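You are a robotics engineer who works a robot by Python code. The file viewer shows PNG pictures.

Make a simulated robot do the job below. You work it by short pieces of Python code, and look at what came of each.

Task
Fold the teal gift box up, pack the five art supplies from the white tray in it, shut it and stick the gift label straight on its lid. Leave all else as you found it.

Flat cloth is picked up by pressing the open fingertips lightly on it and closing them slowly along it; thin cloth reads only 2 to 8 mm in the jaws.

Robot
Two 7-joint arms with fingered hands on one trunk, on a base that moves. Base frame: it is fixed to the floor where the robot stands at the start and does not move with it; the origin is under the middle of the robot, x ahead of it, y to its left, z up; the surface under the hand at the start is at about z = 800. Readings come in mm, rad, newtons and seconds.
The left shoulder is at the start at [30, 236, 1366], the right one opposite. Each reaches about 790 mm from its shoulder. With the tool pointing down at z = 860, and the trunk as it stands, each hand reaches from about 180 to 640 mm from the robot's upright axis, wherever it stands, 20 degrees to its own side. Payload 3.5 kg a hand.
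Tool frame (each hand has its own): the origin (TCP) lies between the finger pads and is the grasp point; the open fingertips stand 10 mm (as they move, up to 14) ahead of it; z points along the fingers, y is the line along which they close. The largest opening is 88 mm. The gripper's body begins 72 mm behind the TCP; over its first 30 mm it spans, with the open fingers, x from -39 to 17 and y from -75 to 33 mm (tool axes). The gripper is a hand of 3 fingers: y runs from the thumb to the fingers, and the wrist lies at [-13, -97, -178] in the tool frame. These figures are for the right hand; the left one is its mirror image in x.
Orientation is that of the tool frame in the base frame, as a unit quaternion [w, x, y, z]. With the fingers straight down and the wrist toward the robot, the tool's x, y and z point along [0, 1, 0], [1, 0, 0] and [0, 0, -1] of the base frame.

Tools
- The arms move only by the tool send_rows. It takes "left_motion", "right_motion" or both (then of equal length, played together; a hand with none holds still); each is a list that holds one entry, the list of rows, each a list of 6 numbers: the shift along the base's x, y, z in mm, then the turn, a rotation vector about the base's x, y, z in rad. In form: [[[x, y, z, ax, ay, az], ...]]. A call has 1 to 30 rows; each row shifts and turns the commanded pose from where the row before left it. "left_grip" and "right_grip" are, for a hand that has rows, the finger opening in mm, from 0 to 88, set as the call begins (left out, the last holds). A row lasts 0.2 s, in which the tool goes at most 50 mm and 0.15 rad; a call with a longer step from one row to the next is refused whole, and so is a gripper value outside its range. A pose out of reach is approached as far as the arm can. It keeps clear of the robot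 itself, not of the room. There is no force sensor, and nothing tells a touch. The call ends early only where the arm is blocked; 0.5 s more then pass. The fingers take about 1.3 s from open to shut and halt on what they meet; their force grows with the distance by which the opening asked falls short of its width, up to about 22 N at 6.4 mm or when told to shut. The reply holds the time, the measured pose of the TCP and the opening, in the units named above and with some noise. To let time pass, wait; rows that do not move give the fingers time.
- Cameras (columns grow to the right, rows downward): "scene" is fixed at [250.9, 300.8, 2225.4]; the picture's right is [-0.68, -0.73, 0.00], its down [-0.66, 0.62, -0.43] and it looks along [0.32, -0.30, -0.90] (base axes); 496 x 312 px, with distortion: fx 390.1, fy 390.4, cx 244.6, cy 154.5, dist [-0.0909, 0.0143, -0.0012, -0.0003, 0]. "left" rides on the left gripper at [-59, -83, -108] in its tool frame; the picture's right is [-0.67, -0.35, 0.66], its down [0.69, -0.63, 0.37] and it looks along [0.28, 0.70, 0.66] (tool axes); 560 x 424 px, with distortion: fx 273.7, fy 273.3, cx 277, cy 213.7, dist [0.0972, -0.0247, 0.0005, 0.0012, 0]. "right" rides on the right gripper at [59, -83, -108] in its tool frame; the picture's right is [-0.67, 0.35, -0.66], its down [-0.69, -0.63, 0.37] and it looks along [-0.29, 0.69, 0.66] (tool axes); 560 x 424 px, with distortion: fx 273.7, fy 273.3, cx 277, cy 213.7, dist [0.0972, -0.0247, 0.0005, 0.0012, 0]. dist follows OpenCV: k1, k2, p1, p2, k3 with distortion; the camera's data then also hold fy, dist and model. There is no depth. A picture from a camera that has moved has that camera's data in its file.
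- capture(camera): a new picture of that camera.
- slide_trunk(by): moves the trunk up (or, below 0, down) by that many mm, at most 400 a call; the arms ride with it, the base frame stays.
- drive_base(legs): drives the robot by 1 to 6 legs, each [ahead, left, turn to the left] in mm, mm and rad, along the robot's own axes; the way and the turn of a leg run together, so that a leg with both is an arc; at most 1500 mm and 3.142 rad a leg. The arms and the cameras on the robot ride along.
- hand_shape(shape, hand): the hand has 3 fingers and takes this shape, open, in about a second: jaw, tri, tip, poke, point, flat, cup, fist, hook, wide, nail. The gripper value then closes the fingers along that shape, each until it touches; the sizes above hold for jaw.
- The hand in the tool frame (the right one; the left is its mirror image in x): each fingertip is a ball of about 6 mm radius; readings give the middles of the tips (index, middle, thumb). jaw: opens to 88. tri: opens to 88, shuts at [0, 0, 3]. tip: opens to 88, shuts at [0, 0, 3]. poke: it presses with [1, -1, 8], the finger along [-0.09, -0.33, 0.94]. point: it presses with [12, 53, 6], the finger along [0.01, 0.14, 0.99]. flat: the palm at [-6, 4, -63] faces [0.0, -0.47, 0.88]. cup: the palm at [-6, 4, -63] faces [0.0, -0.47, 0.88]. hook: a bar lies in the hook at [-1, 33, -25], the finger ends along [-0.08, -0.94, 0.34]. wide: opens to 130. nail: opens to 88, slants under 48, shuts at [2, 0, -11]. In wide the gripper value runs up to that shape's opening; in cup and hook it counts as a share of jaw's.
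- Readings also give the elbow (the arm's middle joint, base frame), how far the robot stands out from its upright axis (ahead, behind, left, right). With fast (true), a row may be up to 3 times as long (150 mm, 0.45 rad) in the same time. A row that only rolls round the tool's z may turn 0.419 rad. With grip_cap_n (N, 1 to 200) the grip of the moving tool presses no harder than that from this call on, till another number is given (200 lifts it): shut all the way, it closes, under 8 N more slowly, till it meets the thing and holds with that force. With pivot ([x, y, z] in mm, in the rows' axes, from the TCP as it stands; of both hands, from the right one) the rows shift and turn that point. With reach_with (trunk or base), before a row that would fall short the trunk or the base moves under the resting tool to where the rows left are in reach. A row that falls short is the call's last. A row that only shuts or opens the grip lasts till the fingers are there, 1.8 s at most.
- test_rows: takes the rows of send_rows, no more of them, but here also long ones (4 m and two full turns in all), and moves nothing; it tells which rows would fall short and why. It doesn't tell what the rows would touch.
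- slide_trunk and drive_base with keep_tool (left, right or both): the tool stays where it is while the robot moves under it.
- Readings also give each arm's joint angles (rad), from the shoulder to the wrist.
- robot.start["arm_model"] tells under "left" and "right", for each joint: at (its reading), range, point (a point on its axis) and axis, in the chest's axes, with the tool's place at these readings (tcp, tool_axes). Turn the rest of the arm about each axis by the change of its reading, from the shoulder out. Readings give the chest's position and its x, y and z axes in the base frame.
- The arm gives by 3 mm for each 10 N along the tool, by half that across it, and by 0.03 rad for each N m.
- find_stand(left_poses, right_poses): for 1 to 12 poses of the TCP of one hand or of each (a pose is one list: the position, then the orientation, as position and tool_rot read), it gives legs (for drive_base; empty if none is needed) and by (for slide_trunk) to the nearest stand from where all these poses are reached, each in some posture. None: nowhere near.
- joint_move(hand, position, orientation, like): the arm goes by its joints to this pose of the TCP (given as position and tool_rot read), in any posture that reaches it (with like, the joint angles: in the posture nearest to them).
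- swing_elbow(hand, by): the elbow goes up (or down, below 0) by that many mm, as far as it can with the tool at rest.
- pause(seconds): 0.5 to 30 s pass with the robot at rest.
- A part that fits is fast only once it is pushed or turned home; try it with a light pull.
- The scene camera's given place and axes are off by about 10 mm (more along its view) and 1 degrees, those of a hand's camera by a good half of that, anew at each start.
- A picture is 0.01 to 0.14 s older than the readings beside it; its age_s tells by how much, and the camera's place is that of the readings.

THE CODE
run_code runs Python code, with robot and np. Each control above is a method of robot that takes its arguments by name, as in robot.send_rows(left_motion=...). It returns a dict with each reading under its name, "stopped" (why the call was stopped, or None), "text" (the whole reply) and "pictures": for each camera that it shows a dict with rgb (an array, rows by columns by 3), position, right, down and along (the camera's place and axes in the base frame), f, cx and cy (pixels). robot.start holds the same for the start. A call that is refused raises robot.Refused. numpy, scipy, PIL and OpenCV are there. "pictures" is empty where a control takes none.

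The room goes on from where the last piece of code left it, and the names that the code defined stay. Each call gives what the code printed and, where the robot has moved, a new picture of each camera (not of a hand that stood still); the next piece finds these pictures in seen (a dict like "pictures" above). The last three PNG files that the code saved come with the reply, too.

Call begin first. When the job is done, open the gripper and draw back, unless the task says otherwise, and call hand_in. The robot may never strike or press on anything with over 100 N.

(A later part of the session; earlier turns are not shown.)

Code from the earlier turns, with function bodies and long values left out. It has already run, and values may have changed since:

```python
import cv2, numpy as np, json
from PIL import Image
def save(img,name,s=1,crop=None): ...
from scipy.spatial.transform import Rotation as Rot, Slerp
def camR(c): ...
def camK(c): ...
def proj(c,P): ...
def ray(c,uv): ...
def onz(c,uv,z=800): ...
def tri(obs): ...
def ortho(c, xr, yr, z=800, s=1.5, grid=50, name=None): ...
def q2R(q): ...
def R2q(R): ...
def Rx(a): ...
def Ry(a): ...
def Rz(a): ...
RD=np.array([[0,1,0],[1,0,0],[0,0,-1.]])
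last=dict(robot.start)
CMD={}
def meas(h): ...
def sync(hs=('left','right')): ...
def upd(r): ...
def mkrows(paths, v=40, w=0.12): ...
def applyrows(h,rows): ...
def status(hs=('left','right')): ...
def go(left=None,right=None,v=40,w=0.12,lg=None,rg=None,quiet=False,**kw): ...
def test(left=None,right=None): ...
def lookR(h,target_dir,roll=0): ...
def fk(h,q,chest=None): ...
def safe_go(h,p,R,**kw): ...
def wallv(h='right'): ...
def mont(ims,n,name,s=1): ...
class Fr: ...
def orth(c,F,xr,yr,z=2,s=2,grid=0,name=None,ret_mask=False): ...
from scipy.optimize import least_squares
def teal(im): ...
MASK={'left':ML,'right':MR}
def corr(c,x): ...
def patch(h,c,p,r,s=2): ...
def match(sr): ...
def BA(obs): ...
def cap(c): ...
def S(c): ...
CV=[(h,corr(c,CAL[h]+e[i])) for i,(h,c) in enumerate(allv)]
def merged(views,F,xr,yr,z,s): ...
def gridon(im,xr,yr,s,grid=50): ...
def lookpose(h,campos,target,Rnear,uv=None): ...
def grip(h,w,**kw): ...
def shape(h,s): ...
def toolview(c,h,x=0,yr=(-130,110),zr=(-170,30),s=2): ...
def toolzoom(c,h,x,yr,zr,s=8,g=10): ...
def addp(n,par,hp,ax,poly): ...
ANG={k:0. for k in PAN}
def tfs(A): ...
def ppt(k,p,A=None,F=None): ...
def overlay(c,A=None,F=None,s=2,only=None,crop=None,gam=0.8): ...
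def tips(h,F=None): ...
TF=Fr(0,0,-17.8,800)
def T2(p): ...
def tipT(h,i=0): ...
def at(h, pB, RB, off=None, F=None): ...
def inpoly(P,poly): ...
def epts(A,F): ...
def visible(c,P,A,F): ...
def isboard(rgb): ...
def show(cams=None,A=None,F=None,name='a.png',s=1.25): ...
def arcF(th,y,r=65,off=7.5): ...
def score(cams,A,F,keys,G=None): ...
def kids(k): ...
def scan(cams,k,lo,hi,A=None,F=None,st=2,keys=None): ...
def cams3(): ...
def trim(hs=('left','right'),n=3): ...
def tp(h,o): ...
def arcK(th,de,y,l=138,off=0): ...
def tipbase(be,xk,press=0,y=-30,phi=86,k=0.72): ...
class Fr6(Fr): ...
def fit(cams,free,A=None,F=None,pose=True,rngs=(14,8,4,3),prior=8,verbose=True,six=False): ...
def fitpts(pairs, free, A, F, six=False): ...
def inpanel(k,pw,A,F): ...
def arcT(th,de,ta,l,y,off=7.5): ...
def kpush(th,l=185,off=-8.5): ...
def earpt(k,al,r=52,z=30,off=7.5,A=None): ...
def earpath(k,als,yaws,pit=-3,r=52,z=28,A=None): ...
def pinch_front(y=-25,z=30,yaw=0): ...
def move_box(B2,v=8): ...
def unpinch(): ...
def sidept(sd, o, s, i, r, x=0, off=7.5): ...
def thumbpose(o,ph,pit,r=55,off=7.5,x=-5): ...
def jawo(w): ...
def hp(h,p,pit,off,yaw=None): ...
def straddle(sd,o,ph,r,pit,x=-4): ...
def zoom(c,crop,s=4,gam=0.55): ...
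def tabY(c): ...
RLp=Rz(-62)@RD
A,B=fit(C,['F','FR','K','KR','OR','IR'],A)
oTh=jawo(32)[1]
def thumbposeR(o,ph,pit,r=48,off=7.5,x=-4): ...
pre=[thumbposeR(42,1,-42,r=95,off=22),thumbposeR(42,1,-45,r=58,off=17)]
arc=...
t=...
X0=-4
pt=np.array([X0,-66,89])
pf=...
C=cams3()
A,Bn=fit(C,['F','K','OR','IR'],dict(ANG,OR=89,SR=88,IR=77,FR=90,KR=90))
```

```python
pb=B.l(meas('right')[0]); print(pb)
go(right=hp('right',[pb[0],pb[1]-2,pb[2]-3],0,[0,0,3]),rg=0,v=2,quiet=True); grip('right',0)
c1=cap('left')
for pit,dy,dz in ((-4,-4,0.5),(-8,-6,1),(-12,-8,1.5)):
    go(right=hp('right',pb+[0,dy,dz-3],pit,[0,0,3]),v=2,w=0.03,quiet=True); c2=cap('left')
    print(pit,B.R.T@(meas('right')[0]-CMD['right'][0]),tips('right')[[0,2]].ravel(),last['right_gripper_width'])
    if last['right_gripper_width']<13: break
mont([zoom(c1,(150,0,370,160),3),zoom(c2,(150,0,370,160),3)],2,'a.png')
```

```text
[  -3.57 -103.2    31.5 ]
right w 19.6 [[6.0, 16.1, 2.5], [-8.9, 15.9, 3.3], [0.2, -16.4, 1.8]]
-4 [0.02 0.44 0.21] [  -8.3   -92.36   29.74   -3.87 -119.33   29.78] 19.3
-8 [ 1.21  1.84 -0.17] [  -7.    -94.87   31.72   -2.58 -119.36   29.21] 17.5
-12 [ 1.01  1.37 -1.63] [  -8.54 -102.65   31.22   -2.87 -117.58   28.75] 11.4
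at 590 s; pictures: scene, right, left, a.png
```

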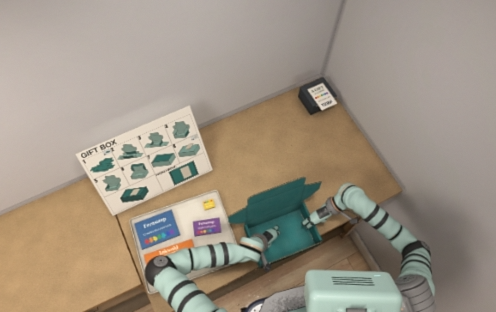

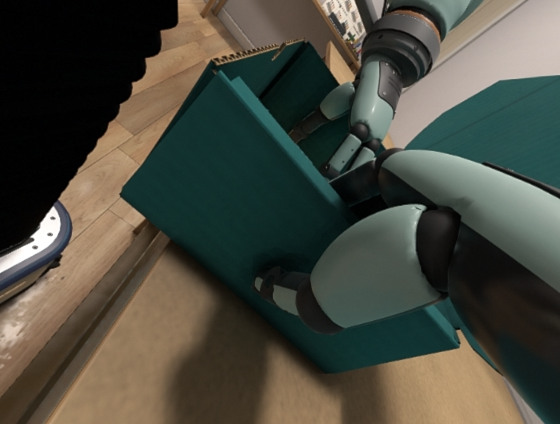

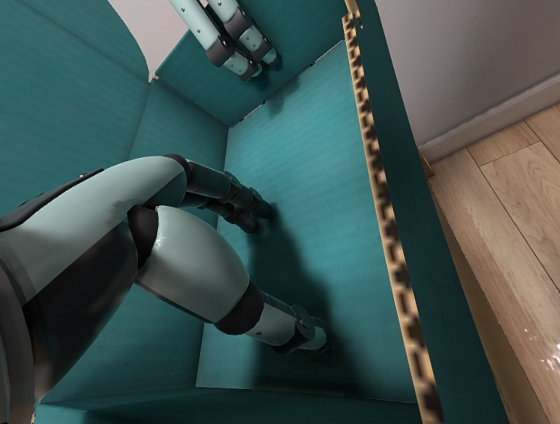

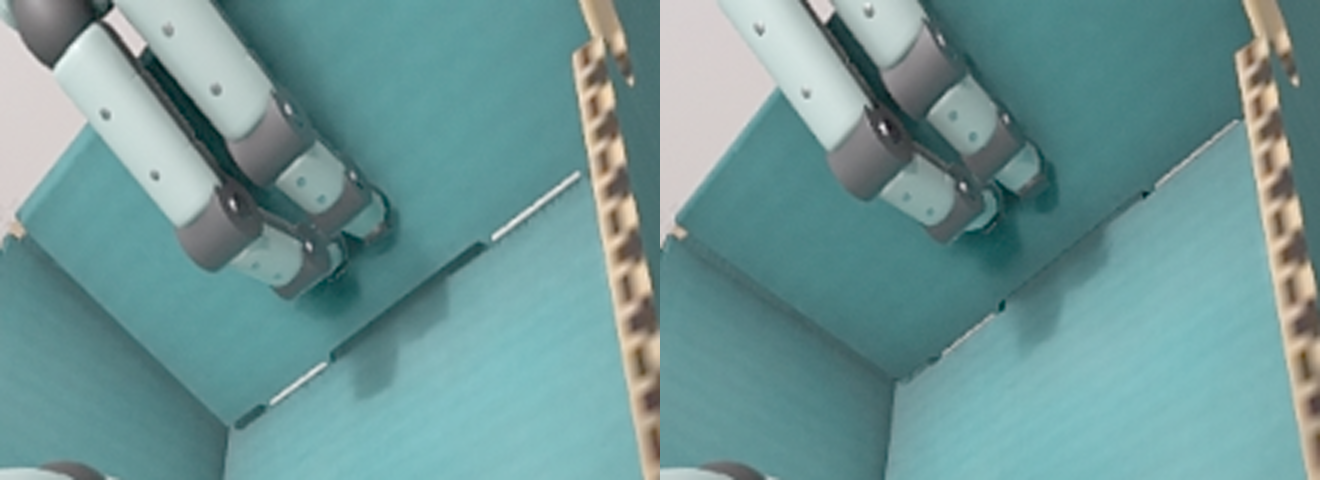

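```python
pb=B.l(meas('right')[0])
go(right=hp('right',[pb[0],-111,27.5],-1,[0,0,3]),v=2,w=0.03)
c1=cap('left')
grip('right',40); upd(robot.pause(seconds=1))
p,R=CMD['right']; go(right=(p+[0,0,95],R),v=20,quiet=True)
C=cams3(); A,B=fit(C,['F','K','D','OR'],dict(ANG,OR=90,SR=90,IR=90,FR=90,KR=90),rngs=(8,5,3))
mont([zoom(c1,(150,0,370,160),3),zoom(C[0],(150,0,370,160),3)],2,'b.png')
```

```text
right pos [ 357.9 -145.5  831.5] err [0.33 0.56 2.  ] rerr(deg) [-0.07 -0.02 -0.25] w 10.1 q [ 0.55  0.7  -0.56  1.89  1.84 -1.64 -0.38]
right w 39.1 [[4.9, 26.9, 3.9], [-9.5, 24.7, 3.4], [0.5, -27.2, 1.8]]
pose [402.16 -43.59 799.  ] [-22.3   0.    0. ] F=89.2(100/125) K=86.2(55/58) D=-0.6(10/17) OR=90.2(33/52) inl 614 753
at 596 s; pictures: scene, right, left, b.png
```

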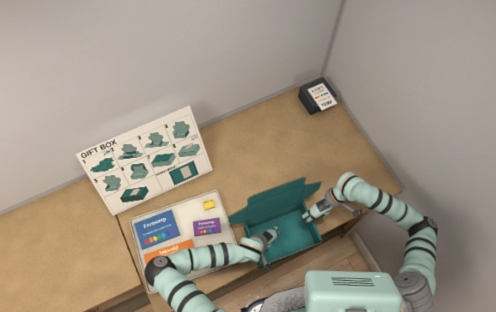

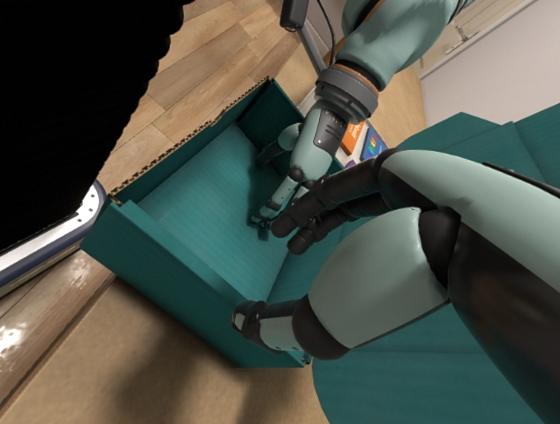

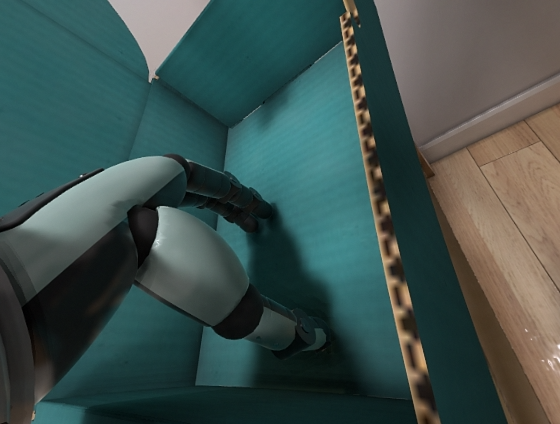

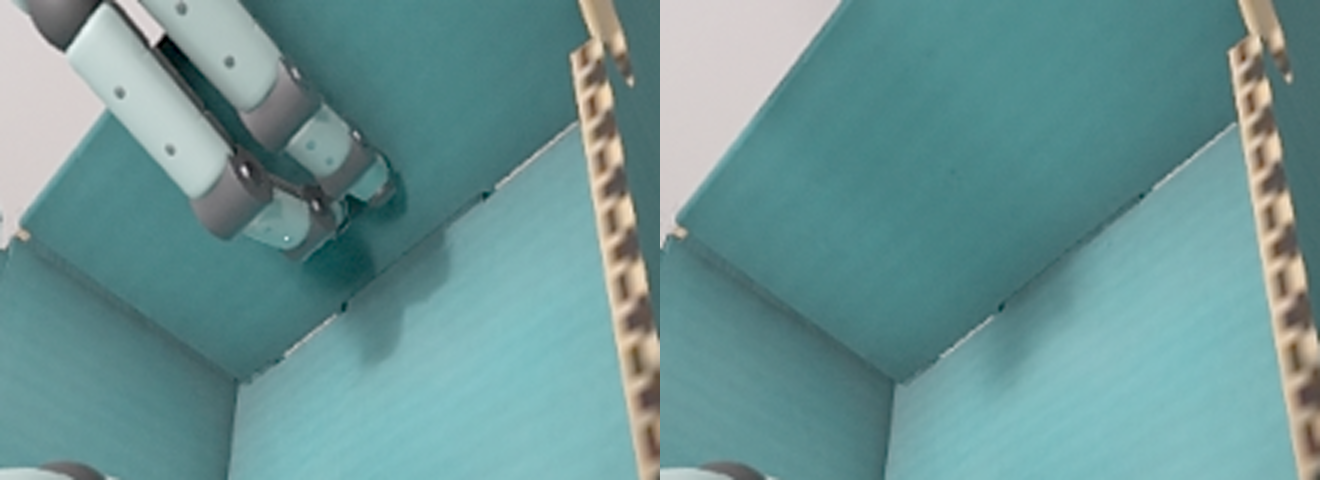

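```python
ANG.update(F=89,K=86.5,D=-1,OR=90,SR=90,IR=90,FR=90,KR=90)
go(left=(B.w([0,50,115]),B.R@RLp),v=20,quiet=True); go(left=(B.w([-20,190,170]),B.R@Rz(-45)@RD),v=30,quiet=True); trim()
go(right=hp('right',[0,-113,50],0,[0,0,3]),v=20,quiet=True); grip('right',0,grip_cap_n=8)
B2=Fr(*TF.w([455,0,0])[:2],-20,799)
p,R=CMD['right']; tg=(B2.w(B.l(p)),B2.R@B.R.T@R); print(test(right=tg)['text'][:60])
go(right=tg,v=9,w=0.03)
grip('right',40,grip_cap_n=200); p,R=CMD['right']; go(right=(p+[0,0,75],R),v=20,quiet=True); B=B2
go(right=(B.w([-50,-170,150]),B.R@Rz(55)@RD),quiet=True)
grip('left',88)
TV=[]
for p,R in [([500,330,190],Rz(-30)@Ry(5)@RD),([540,480,190],Rz(-45)@Ry(5)@RD),([520,470,150],Rz(-10)@Ry(-5)@RD),([560,400,230],Rz(10)@Ry(15)@RD)]:
    if safe_go('left',TF.w(p),TF.R@R,quiet=True): TV.append(cap('left'))
mont([c['rgb'] for c in TV],2,'a.png')
```

```text
right w 5.5 [[5.1, 7.6, 2.9], [-9.6, 8.0, 3.3], [-0.2, -10.1, 3.1]]
every row is in reach
right fingertips at the last pose, as 
right pos [ 393.3 -245.8  851.1] err [-1.27 -0.52 -0.9 ] rerr(deg) [-0.06 -0.34 -0.04] w 4.6 q [ 0.71  0.76 -0.49  1.57  2.08 -1.79 -0.59]
right w 38.6 [[4.5, 25.6, 2.7], [-8.6, 25.8, 2.8], [-0.5, -26.4, 3.2]]
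left w 86.8 [[-4.7, 49.1, 2.1], [9.0, 50.2, 3.2], [-0.3, -51.5, 1.8]]
at 618 s; pictures: scene, right, left, a.png
```

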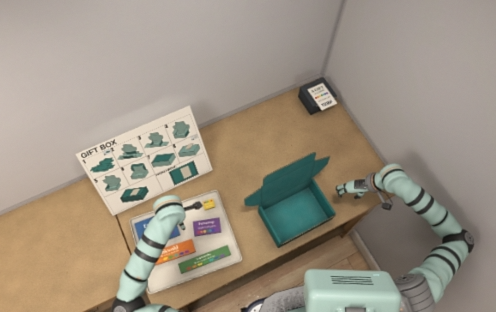

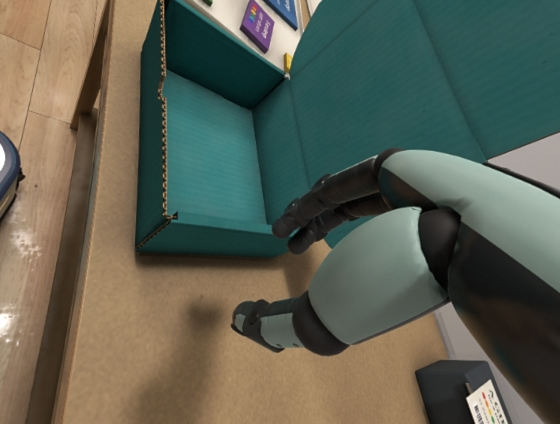

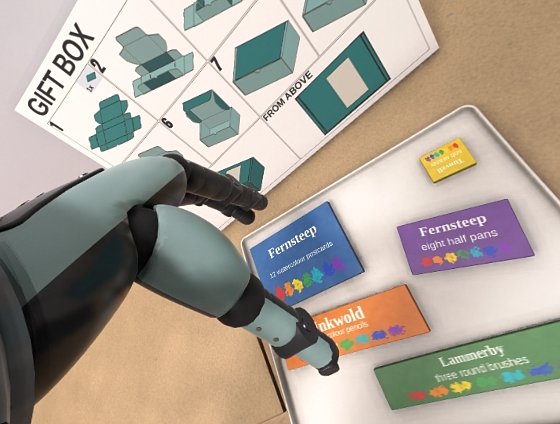

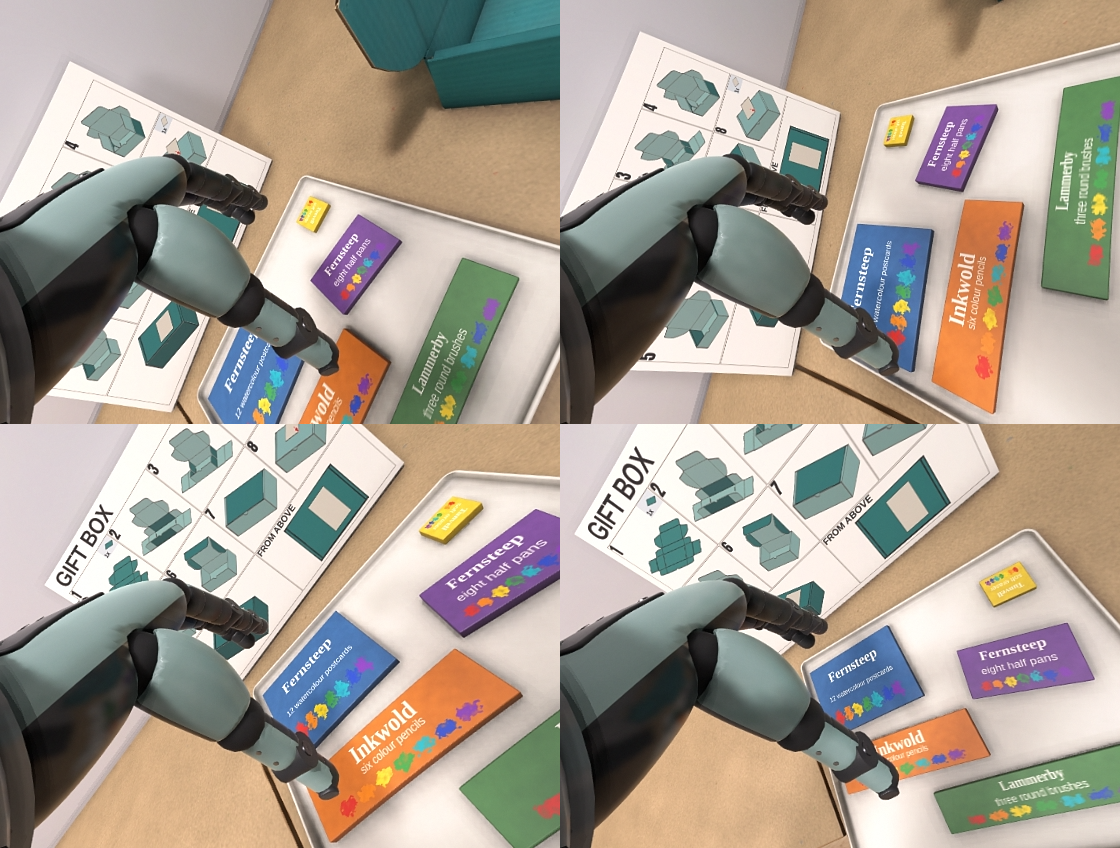

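```python
TVall=TV+[CV[1][1],CV[2][1],CV[8][1]]
W0=Fr(0,0,0,0)
ITEM={'blue':dict(c=(750,280),a=-22,s=(100,145)),'orange':dict(c=(650,303),a=-22,s=(46,175)),'green':dict(c=(547,222),a=-22,s=(42,185)),'purple':dict(c=(631,138),a=-32,s=(54,95)),'yellow':dict(c=(693,74),a=-25,s=(30,38))}
def vpatch(c,F,xr,yr,z,s):
    im,uv=orth(c,F,xr,yr,z,s,ret_mask=True); H,W=c['rgb'].shape[:2]
    ok=(uv[...,0]>1)&(uv[...,0]<W-2)&(uv[...,1]>1)&(uv[...,1]<H-2); ok&=MASK['left'][np.clip(uv[...,1],0,H-1).astype(int),np.clip(uv[...,0],0,W-1).astype(int)]==0
    return im,ok
ims=[]
for k,it in ITEM.items():
    F=Fr(*it['c'],it['a'],0); sx,sy=it['s'][0]*0.4,it['s'][1]*0.42; res=[]
    for z in np.arange(803,835,1.):
        ps=[vpatch(c,F,(-sx,sx),(-sy,sy),z,1.5) for c in TVall]; sc=[]
        g=[cv2.GaussianBlur(p[0].astype(np.float32),(0,0),1.2) for p in ps]
        for i in range(len(ps)):
            for j in range(i):
                m=ps[i][1]&ps[j][1]
                if m.mean()>0.4:
                    a=g[i][m]-g[i][m].mean(0);b=g[j][m]-g[j][m].mean(0); sc.append((a*b).sum()/np.sqrt((a*a).sum()*(b*b).sum()))
        res.append((np.mean(sc),z))
    it['z']=max(res)[1]; print(k,max(res))
    xr=(-70,70);yr=(-110,110)
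    m=merged([('left',c) for c in TVall],F,xr,yr,it['z'],2); ims.append(gridon(m,xr,yr,2,20))
mont(ims,3,'a.png')
```

```text
blue (np.float32(0.85191905), np.float64(812.0))
orange (np.float32(0.7680659), np.float64(813.0))
green (np.float32(0.87959725), np.float64(811.0))
purple (np.float32(0.80051863), np.float64(815.0))
yellow (np.float32(0.799052), np.float64(813.0))
at 618 s; pictures: a.png
```

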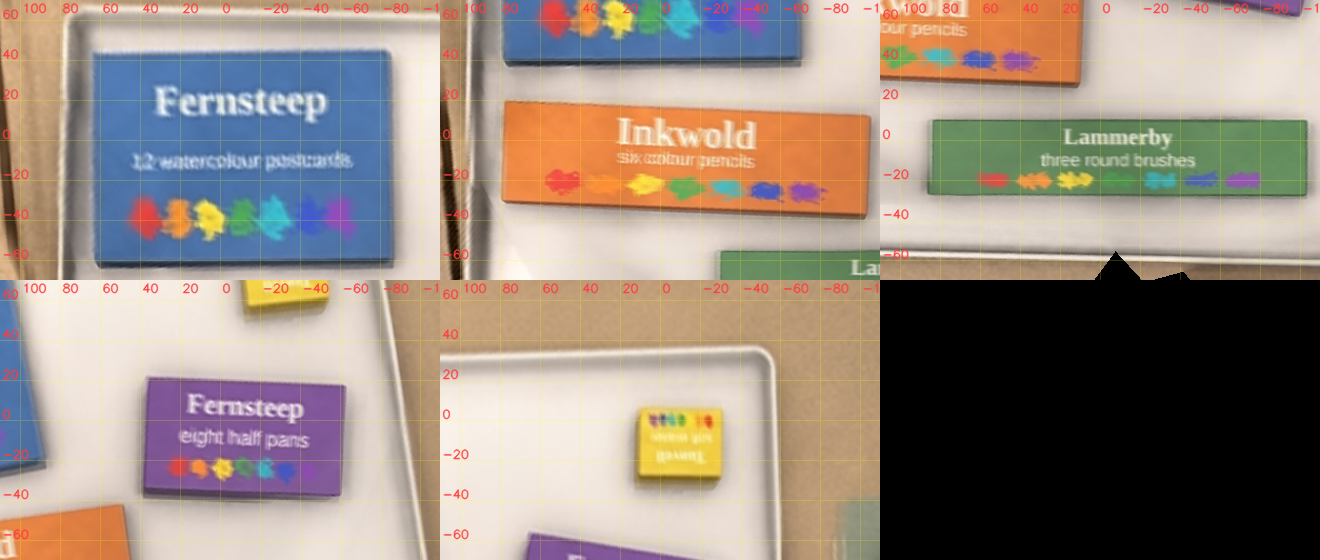

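```python
for k,(dx,dy,da,s) in {'blue':(-7.7,-11.7,0.3,(104.5,148.5)),'orange':(-9,-12.9,-2.2,(49.5,182.5)),'green':(-8.75,-9.75,0,(37.5,187.5)),'purple':(-8.1,-12.1,-2.5,(54.7,99.3)),'yellow':(-11,-10.5,-0.5,(34,41))}.items():
    it=ITEM[k]; F=Fr(*it['c'],it['a'],0); it['F']=Fr(*F.w([dx,dy,0])[:2],it['a']+da,0); it['s']=s; print(k,TF.l(it['F'].o)[:2],it['F'].a)
_,B=fit([cap('right'),cap('scene'),TV[0]],['F','K','D'],ANG); 
def pick(k,extra=10,ztcp=811.5,capn=12,dx=0):
    it=ITEM[k]; F=it['F']; R=F.R@RD; w=it['s'][0]+extra
    print(test(left=[(F.w([dx,0,900]),R),(F.w([dx,0,ztcp]),R)])['text'][:40])
    go(left=(F.w([dx,0,900]),R),lg=w,quiet=True); grip('left',w)
    go(left=(F.w([dx,0,835]),R),v=20,quiet=True); trim(('left',))
    go(left=(F.w([dx,0,822]),R),v=8,quiet=True)
    return cap('left')
def drawitem(c,k,s=2,F=None,z=None):
    it=ITEM[k]; F=F or it['F']; a,b=it['s'][0]/2,it['s'][1]/2; z=z or it['z']
    im=cv2.resize(c['rgb'],None,fx=s,fy=s,interpolation=cv2.INTER_CUBIC); P=F.w([[a,b,z],[a,-b,z],[-a,-b,z],[-a,b,z]])
    for p,q in zip(P,np.roll(P,-1,0)):
        uv=proj(c,np.linspace(p,q,12)); uv=uv[~np.isnan(uv).any(1)]
        if len(uv)>1: cv2.polylines(im,[(((uv+0.5)*s-0.5)*16).astype(np.int32)],False,(255,0,0),1,cv2.LINE_AA,4)
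    return im
c=pick('green'); Image.fromarray(drawitem(c,'green',1.5)).save('a.png')
```

```text
blue [619.97 484.76] -21.7
orange [516.34 474.99] -24.2
green [443.51 369.51] -22
purple [547.79 314.54] -34.5
yellow [624.97 273.27] -25.5
pose [ 424.53 -141.19  799.  ] [-16.1   0.    0. ] F=87.7(105/106) K=87.0(49/55) D=-1.1(25/25) inl 654 742
every row is in reach
left fingertips at
left w 48.2 [[-4.6, 29.2, 3.5], [9.0, 29.8, 2.5], [-0.2, -31.4, 3.6]]
at 622 s; pictures: scene, left, a.png
```

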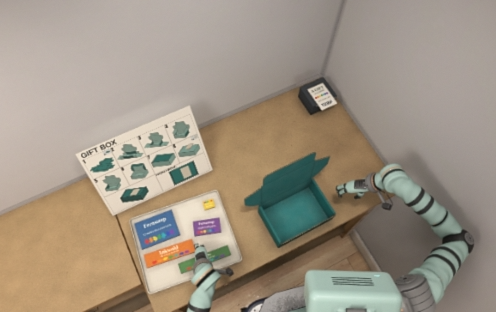

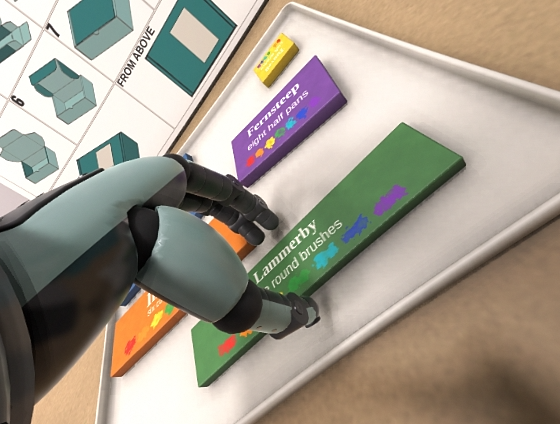

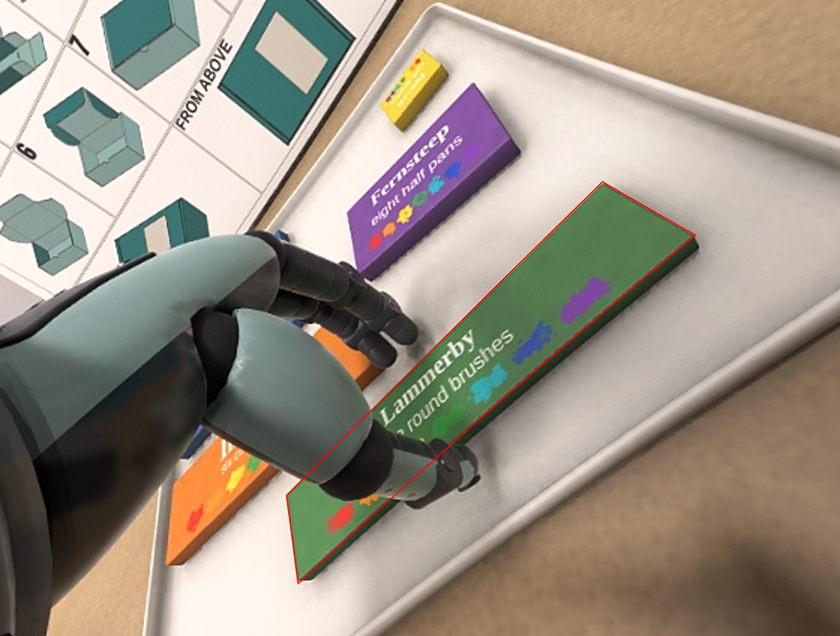

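```python
def grab(k,z=811,capn=12,dx=0):
    F=ITEM[k]['F']; R=F.R@RD
    go(left=(F.w([dx,0,z]),R),v=4,quiet=True); print('z',meas('left')[0][2],tips('left',F)[:,[0,2]].ravel())
    grip('left',0,grip_cap_n=capn)
    go(left=(F.w([dx,0,z+20]),R),v=6,quiet=True); go(left=(F.w([dx,0,925]),R),v=20,quiet=True); print('w',last['left_gripper_width'])
grab('green')
```

```text
z 813.4 [ 29.18 809.98  29.76 811.04 -29.92 810.  ]
left w 39.2 [[-4.7, 27.1, 3.7], [9.0, 21.5, 3.1], [0.2, -27.0, 3.2]]
w 31.8
at 626 s; pictures: scene, left
```

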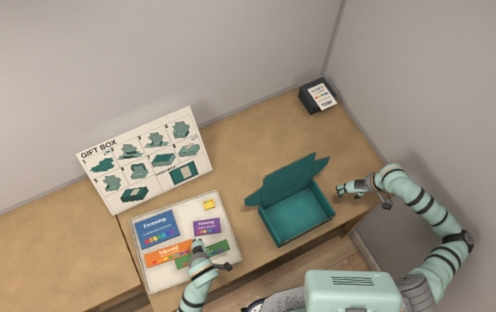

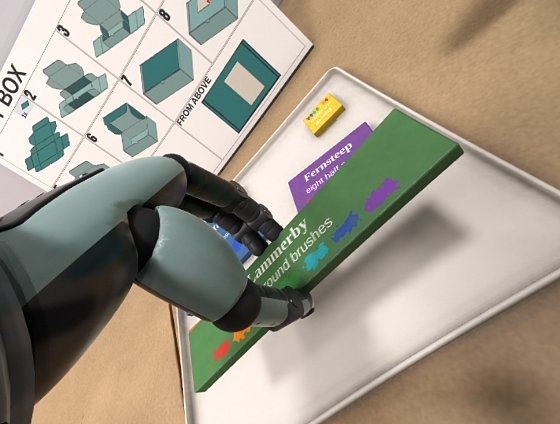

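```python
def itempose(c,k,uvs,h='left'):
    # corners order: (+x,+y),(+x,-y),(-x,-y),(-x,+y); None allowed
    a,b=ITEM[k]['s'][0]/2,ITEM[k]['s'][1]/2; L=np.array([[a,b,0],[a,-b,0],[-a,-b,0],[-a,b,0]]); p,R=meas(h); R0=R@RD.T
    ok=[i for i,u in enumerate(uvs) if u is not None]
    def f(x): 
        P=L[ok]@(Rot.from_rotvec(np.radians(x[3:])).as_matrix()).T+x[:3]
        return np.r_[(proj(c,P@R0.T+p)-np.array([uvs[i] for i in ok])).ravel(),x*0.05]
    s=least_squares(f,np.zeros(6)+1e-3); print('item top centre rel TCP',s.x[:3],'rot',s.x[3:],'res',np.abs(s.fun[:-6]).max()); return s.x
x=itempose(S('left'),'green',[(189,336),(394,110),(463,151),(197,391)])
def carry(X,Y,ztcp,Xt=-5,yaw=0):
    R=B.R@Rz(yaw)@RD
    path=[(B.w([Xt,230,128]),R),(B.w([Xt,Y,128]),R),(B.w([(X+Xt)/2,Y,100]),R),(B.w([X,Y,ztcp]),R)]
    t=test(left=path)['text']; print(t[:40])
    if 'every row' in t: go(left=path[:2],v=20,w=0.06,quiet=True); trim(('left',)); go(left=path[2:],v=10)
carry(27,-x[1],50,yaw=-x[5])
C=cams3(); show(C[:2])
```

```text
item top centre rel TCP [-3.4   0.86 -4.15] rot [-4.67 -2.46 -1.3 ] res 2.7787195511394884
every row is in reach
left fingertips at
left pos [ 449.9 -149.9  848.3] err [-0.34 -0.41 -0.7 ] rerr(deg) [ 0.04  0.32 -0.35] w 30.8 q [ 1.03  0.08 -1.04  1.51  0.98 -2.23  2.3 ]
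at 633 s; pictures: scene, left, a.png
```

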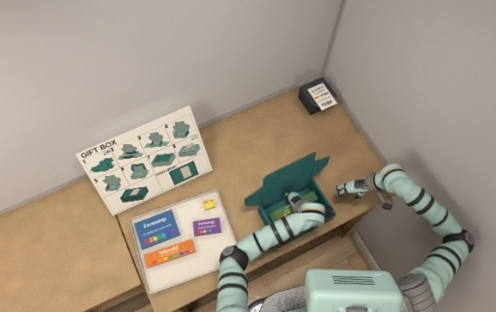

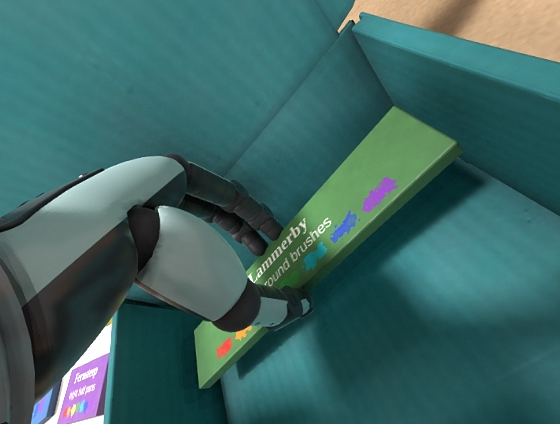

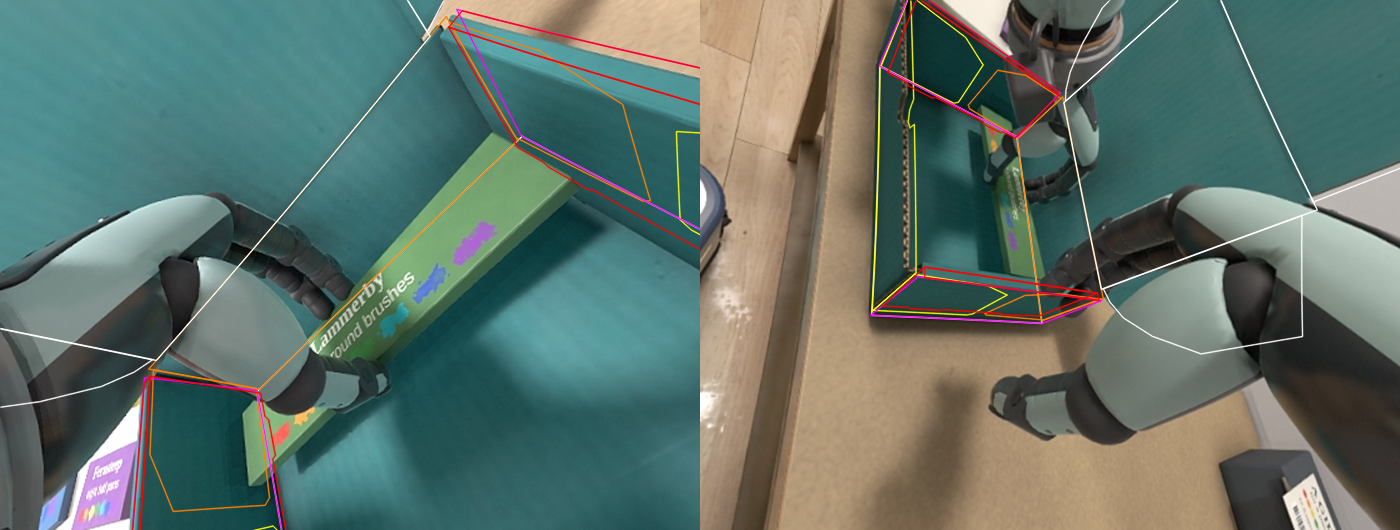

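```python
def setdown(z,w,back=-5):
    p,R=CMD['left']; q=B.l(p)
    go(left=(B.w([q[0],q[1],z+8]),R),v=8,quiet=True); go(left=(B.w([q[0],q[1],z]),R),v=3)
    grip('left',w,grip_cap_n=200); grip('left',w)
    go(left=[(B.w([q[0],q[1],z+18]),R),(B.w([back,q[1],128]),R)],v=14,quiet=True)
    return cap('left')
c=setdown(14.5,46)
go(left=(B.w([-5,230,135]),B.R@RD),quiet=True)
c2=pick('orange',extra=9,dx=-1.5)
mont([c['rgb'],drawitem(c2,'orange',1)],2,'a.png')
```

```text
left pos [ 450.6 -148.7  813.1] err [ 0.36  0.79 -0.4 ] rerr(deg) [ 0.2   0.3  -0.51] w 30.9 q [ 1.02  0.09 -1.11  1.44  0.91 -2.09  2.27]
left w 47.6 [[-5.0, 30.2, 2.9], [8.9, 29.6, 2.8], [-0.3, -30.3, 2.5]]
left w 46.6 [[-5.0, 29.9, 4.0], [8.9, 29.6, 2.8], [-0.3, -30.3, 2.5]]
every row is in reach
left fingertips at
left w 58.0 [[-4.8, 35.0, 4.4], [9.4, 35.1, 3.2], [1.2, -35.1, 3.1]]
at 646 s; pictures: scene, left, a.png
```

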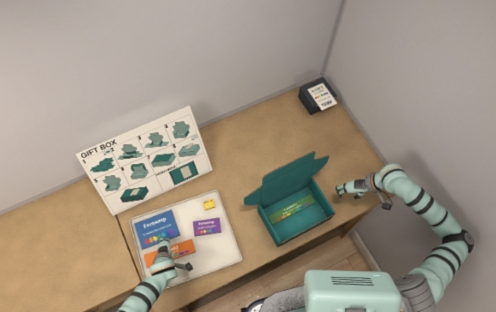

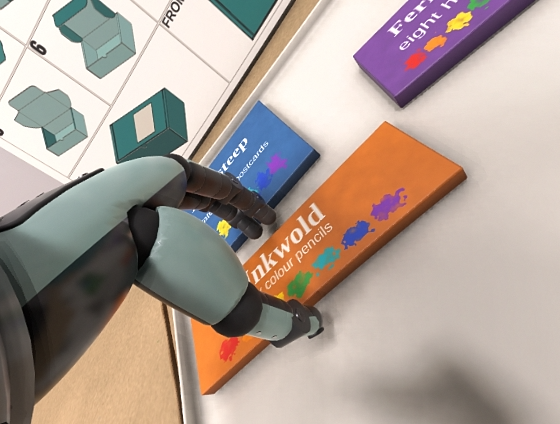

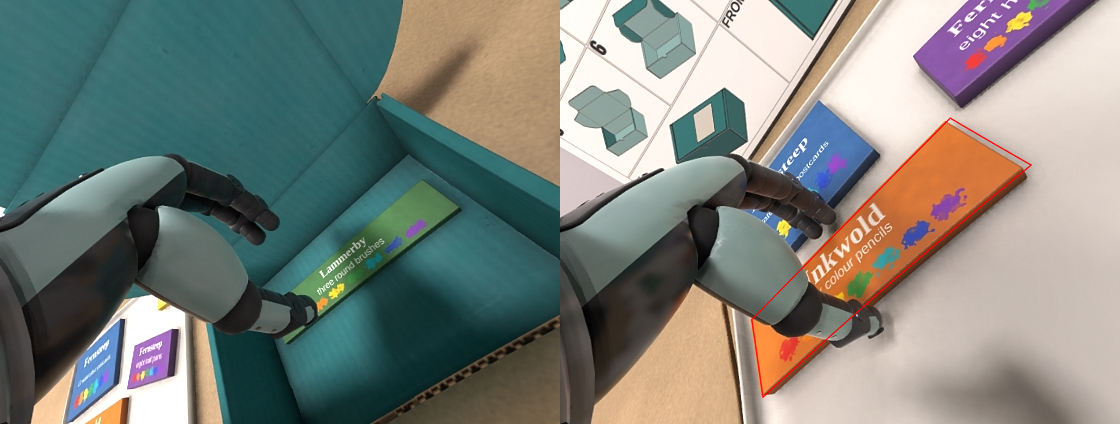

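```python
print('green',B.l(onz(c,[(424,180),(459,208),(284,343)],810)))
_,Bn=fit([c,cap('right'),cap('scene')],['F','K','D'],ANG); B=Bn
print('green',B.l(onz(c,[(424,180),(459,208),(284,343)],810)))
ITEM['orange']['s']=(49.5,180); F=ITEM['orange']['F']; ITEM['orange']['F']=Fr(*F.w([0,1.5,0])[:2],F.a,0)
grab('orange',z=812.3,dx=-1)
c=cap('left'); Image.fromarray(zoom(c,(150,60,500,424),2,0.9)).save('a.png')
```

```text
green [[ 44.45 -91.61  11.  ]
 [  8.66 -90.73  11.  ]
 [  9.83  97.27  11.  ]]
pose [ 427.59 -140.36  799.  ] [-15.8   0.    0. ] F=87.4(89/106) K=85.5(73/75) D=1.0(37/39) inl 691 806
green [[ 41.3  -93.45  11.  ]
 [  5.52 -92.4   11.  ]
 [  7.56  95.59  11.  ]]
z 813.9 [ 35.35 809.5   35.88 810.9  -34.73 810.8 ]
left w 45.7 [[-5.2, 30.5, 3.1], [9.1, 30.2, 3.0], [-0.2, -28.4, 2.2]]
w 44.3
at 651 s; pictures: scene, left, a.png
```

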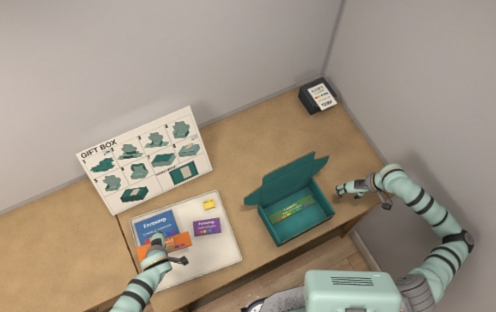

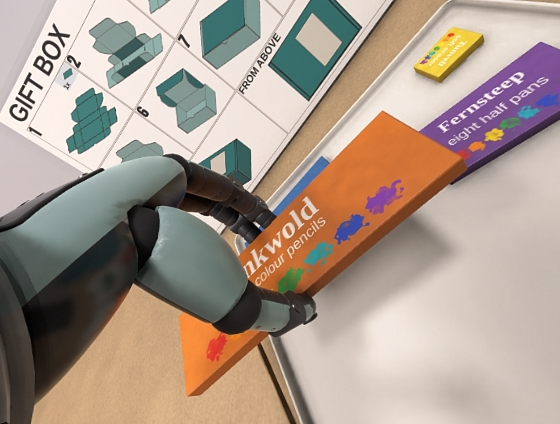

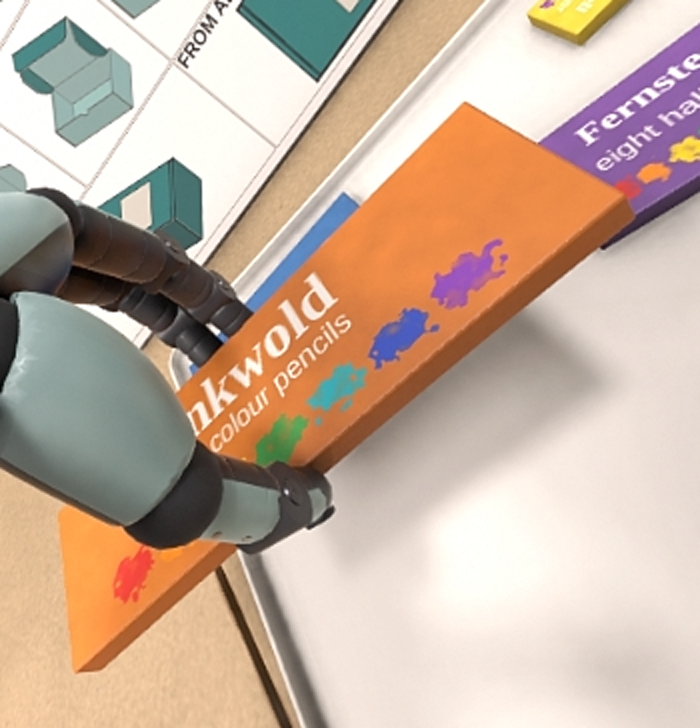

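```python
x=itempose(c,'orange',[(180,315),(382,111),(464,157),(189,395)])
carry(-32,-x[1],30,Xt=-20,yaw=-x[5])
p,R=CMD['left']; q=B.l(p)
go(left=(B.w([-32,q[1],15]),R),v=4); go(left=(B.w([-16,q[1],15]),R),v=3)
c=setdown(13.8,57,back=-15)
go(left=(B.w([-5,230,135]),B.R@RD),quiet=True)
shape('left','wide'); grip('left',116)
Image.fromarray(c['rgb']).save('a.png')
```

```text
item top centre rel TCP [ 0.51 -1.96 -2.04] rot [ 0.84 -0.37  0.31] res 0.6185838540377517
every row is in reach
left fingertips at
left pos [ 398.1 -130.1  827.8] err [ 0.76 -0.34 -1.2 ] rerr(deg) [ 0.02  0.16 -0.15] w 44.1 q [ 1.28  0.15 -1.44  1.63  1.28 -2.15  2.69]
left pos [ 398.2 -129.8  814.3] err [ 0.86 -0.04  0.3 ] rerr(deg) [-0.02 -0.16  0.01] w 43.9 q [ 1.26  0.15 -1.46  1.6   1.23 -2.11  2.68]
left pos [ 414.9 -135.3  813.2] err [ 2.17 -1.18 -0.8 ] rerr(deg) [ 0.07 -0.09  0.01] w 43.7 q [ 1.26  0.16 -1.45  1.57  1.2  -2.05  2.61]
left pos [ 412.8 -134.3  811.8] err [ 0.07 -0.18 -1.  ] rerr(deg) [-0.09 -0.07  0.1 ] w 43.7 q [ 1.26  0.16 -1.45  1.57  1.2  -2.05  2.61]
left w 58.5 [[-5.6, 34.0, 2.5], [8.9, 36.5, 3.4], [0.7, -36.4, 3.3]]
left w 59.3 [[-5.6, 34.0, 2.5], [9.1, 37.1, 3.2], [0.7, -36.4, 3.3]]
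left wide None 127.8 [[-4.8, 69.8, -11.1], [10.4, 69.1, -10.0], [1.1, -69.4, -11.7]]
left w 116.4 [[-4.7, 59.9, -5.1], [7.9, 61.9, -5.3], [-0.2, -61.3, -5.4]]
at 673 s; pictures: scene, left, a.png
```

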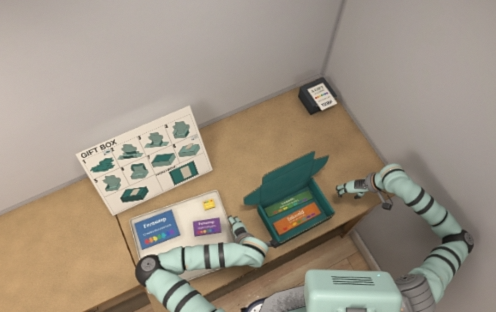

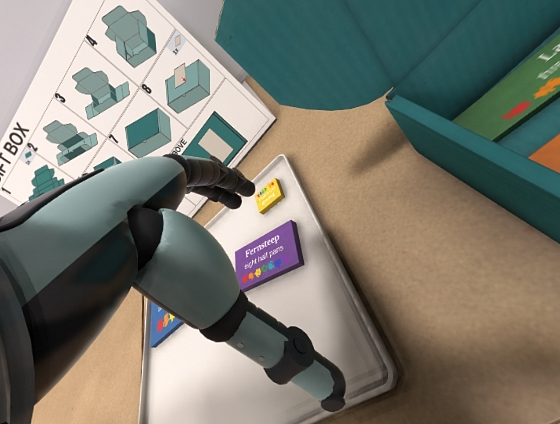

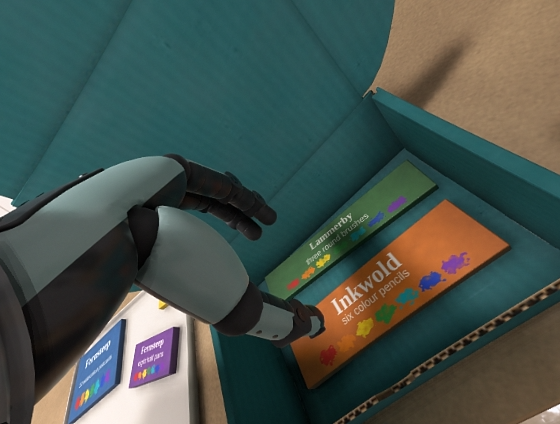

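```python
F=ITEM['blue']['F']; R=F.R@RD
print(test(left=[(F.w([-1,0,900]),R),(F.w([-1,0,806]),R)])['text'][:40])
go(left=(F.w([-1,0,910]),R),quiet=True); go(left=(F.w([-1,0,835]),R),v=20,quiet=True); trim(('left',))
c0=cap('left')
go(left=(F.w([-1,0,818]),R),v=8,quiet=True); print(tips('left',F))
c=cap('left'); mont([drawitem(c0,'blue',1.3),drawitem(c,'blue',1.3)],2,'a.png')
```

```text
every row is in reach
left fingertips at
[[ 63.34  -5.79 824.91]
 [ 64.89   9.01 824.18]
 [-63.74   0.16 824.56]]
at 678 s; pictures: scene, left, a.png
```

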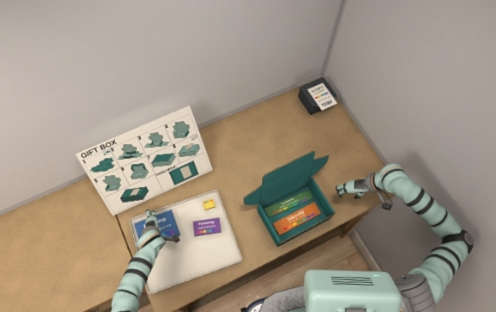

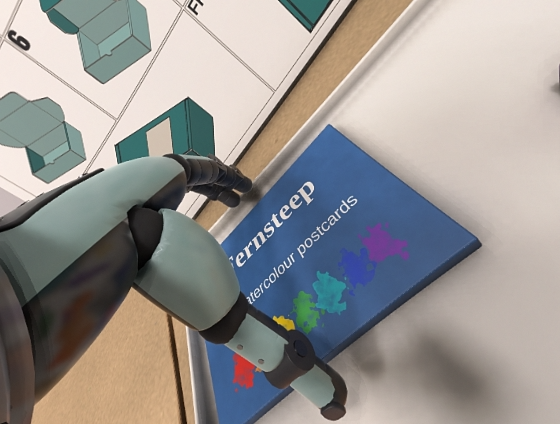

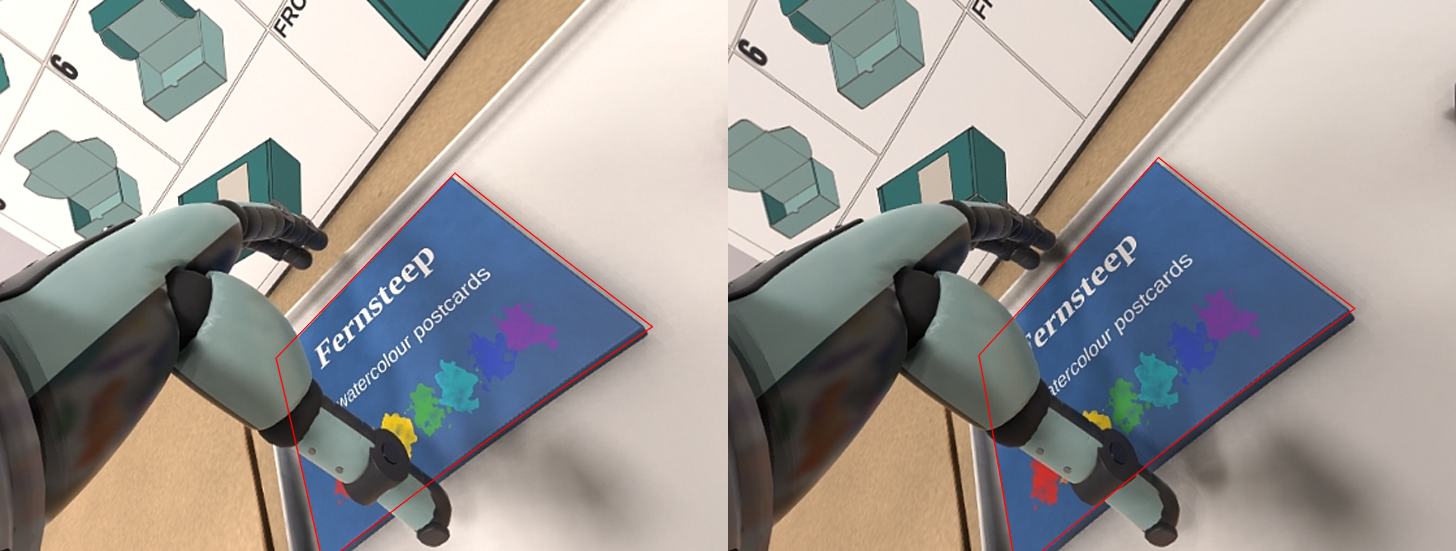

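```python
ITEM['blue']['F']=Fr(*F.w([0,1.5,0])[:2],F.a,0); F=ITEM['blue']['F']
grip('left',111); grip('left',111)
go(left=(F.w([-2,0,812]),R),v=4,quiet=True); print(tips('left',F))
go(left=(F.w([-2,0,805]),R),v=3); print(tips('left',F))
grip('left',80,grip_cap_n=14); print(tips('left',F))
go(left=(F.w([-4,0,825]),R),v=5,quiet=True); print(last['left_gripper_width'])
c=cap('left'); Image.fromarray(drawitem(c,'blue',1.3)).save('a.png')
```

```text
left w 110.5 [[-5.1, 58.9, -3.9], [9.0, 61.4, -3.4], [-0.3, -59.8, -4.3]]
left w 109.7 [[-5.0, 61.3, -4.2], [9.0, 61.4, -3.4], [0.0, -61.3, -4.5]]
[[ 59.11  -4.1  815.97]
 [ 59.29   9.9  815.26]
 [-63.46   1.57 816.1 ]]
left pos [737.2 273.  805.9] err [ 0.03 -1.17  0.9 ] rerr(deg) [ 0.19 -0.28 -0.22] w 110.1 q [ 0.65  1.37 -0.97  1.65  0.98 -0.75  1.16]
[[ 59.82  -6.24 810.88]
 [ 59.38   7.37 810.05]
 [-62.86  -0.86 810.19]]
left w 103.4 [[-5.1, 56.0, -1.5], [10.4, 57.1, -0.7], [-0.2, -58.1, -3.0]]
[[ 56.39  -6.89 809.92]
 [ 57.58   8.61 809.22]
 [-57.69  -1.36 809.92]]
99.6
at 683 s; pictures: scene, left, a.png
```

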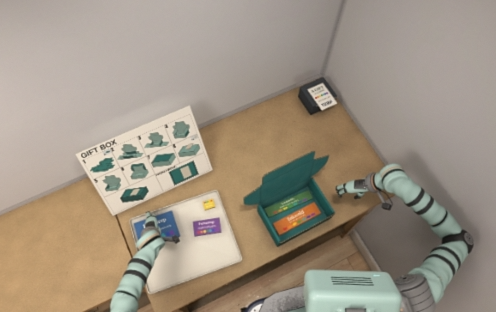

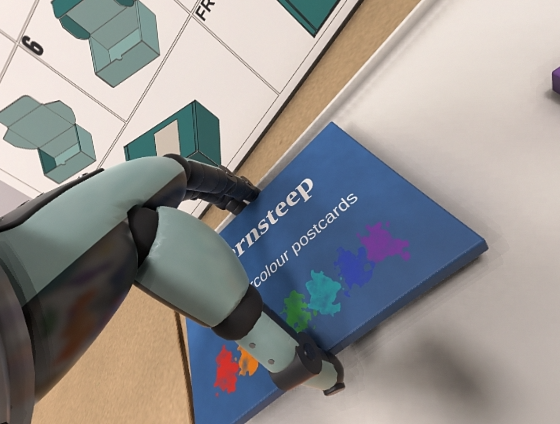

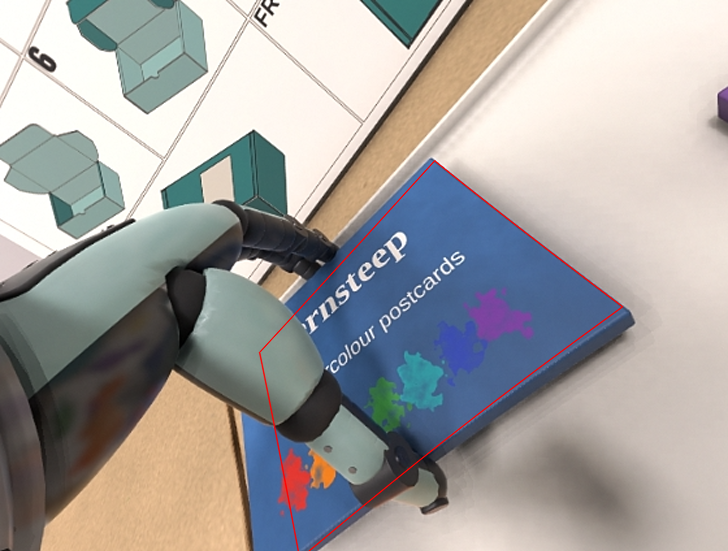

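```python
go(left=(F.w([-10,0,925]),R),v=15,quiet=True); c=cap('left'); print(last['left_gripper_width'])
x=itempose(cap('left'),'blue',[None,(332,122),(486,241),None])
carry(2,0,60,Xt=-6)
C=cams3(); show(C[:2])
```

```text
99.3
item top centre rel TCP [-1.24  0.92 -1.39] rot [1.88 1.31 0.11] res 0.0031264723768202884
every row is in reach
left fingertips at
left pos [ 430.3 -141.5  859.9] err [ 0.78 -0.59  0.9 ] rerr(deg) [ 0.14 -0.18 -0.14] w 100.3 q [ 1.31  0.2  -1.34  1.61  1.3  -2.16  2.6 ]
at 693 s; pictures: scene, left, a.png
```

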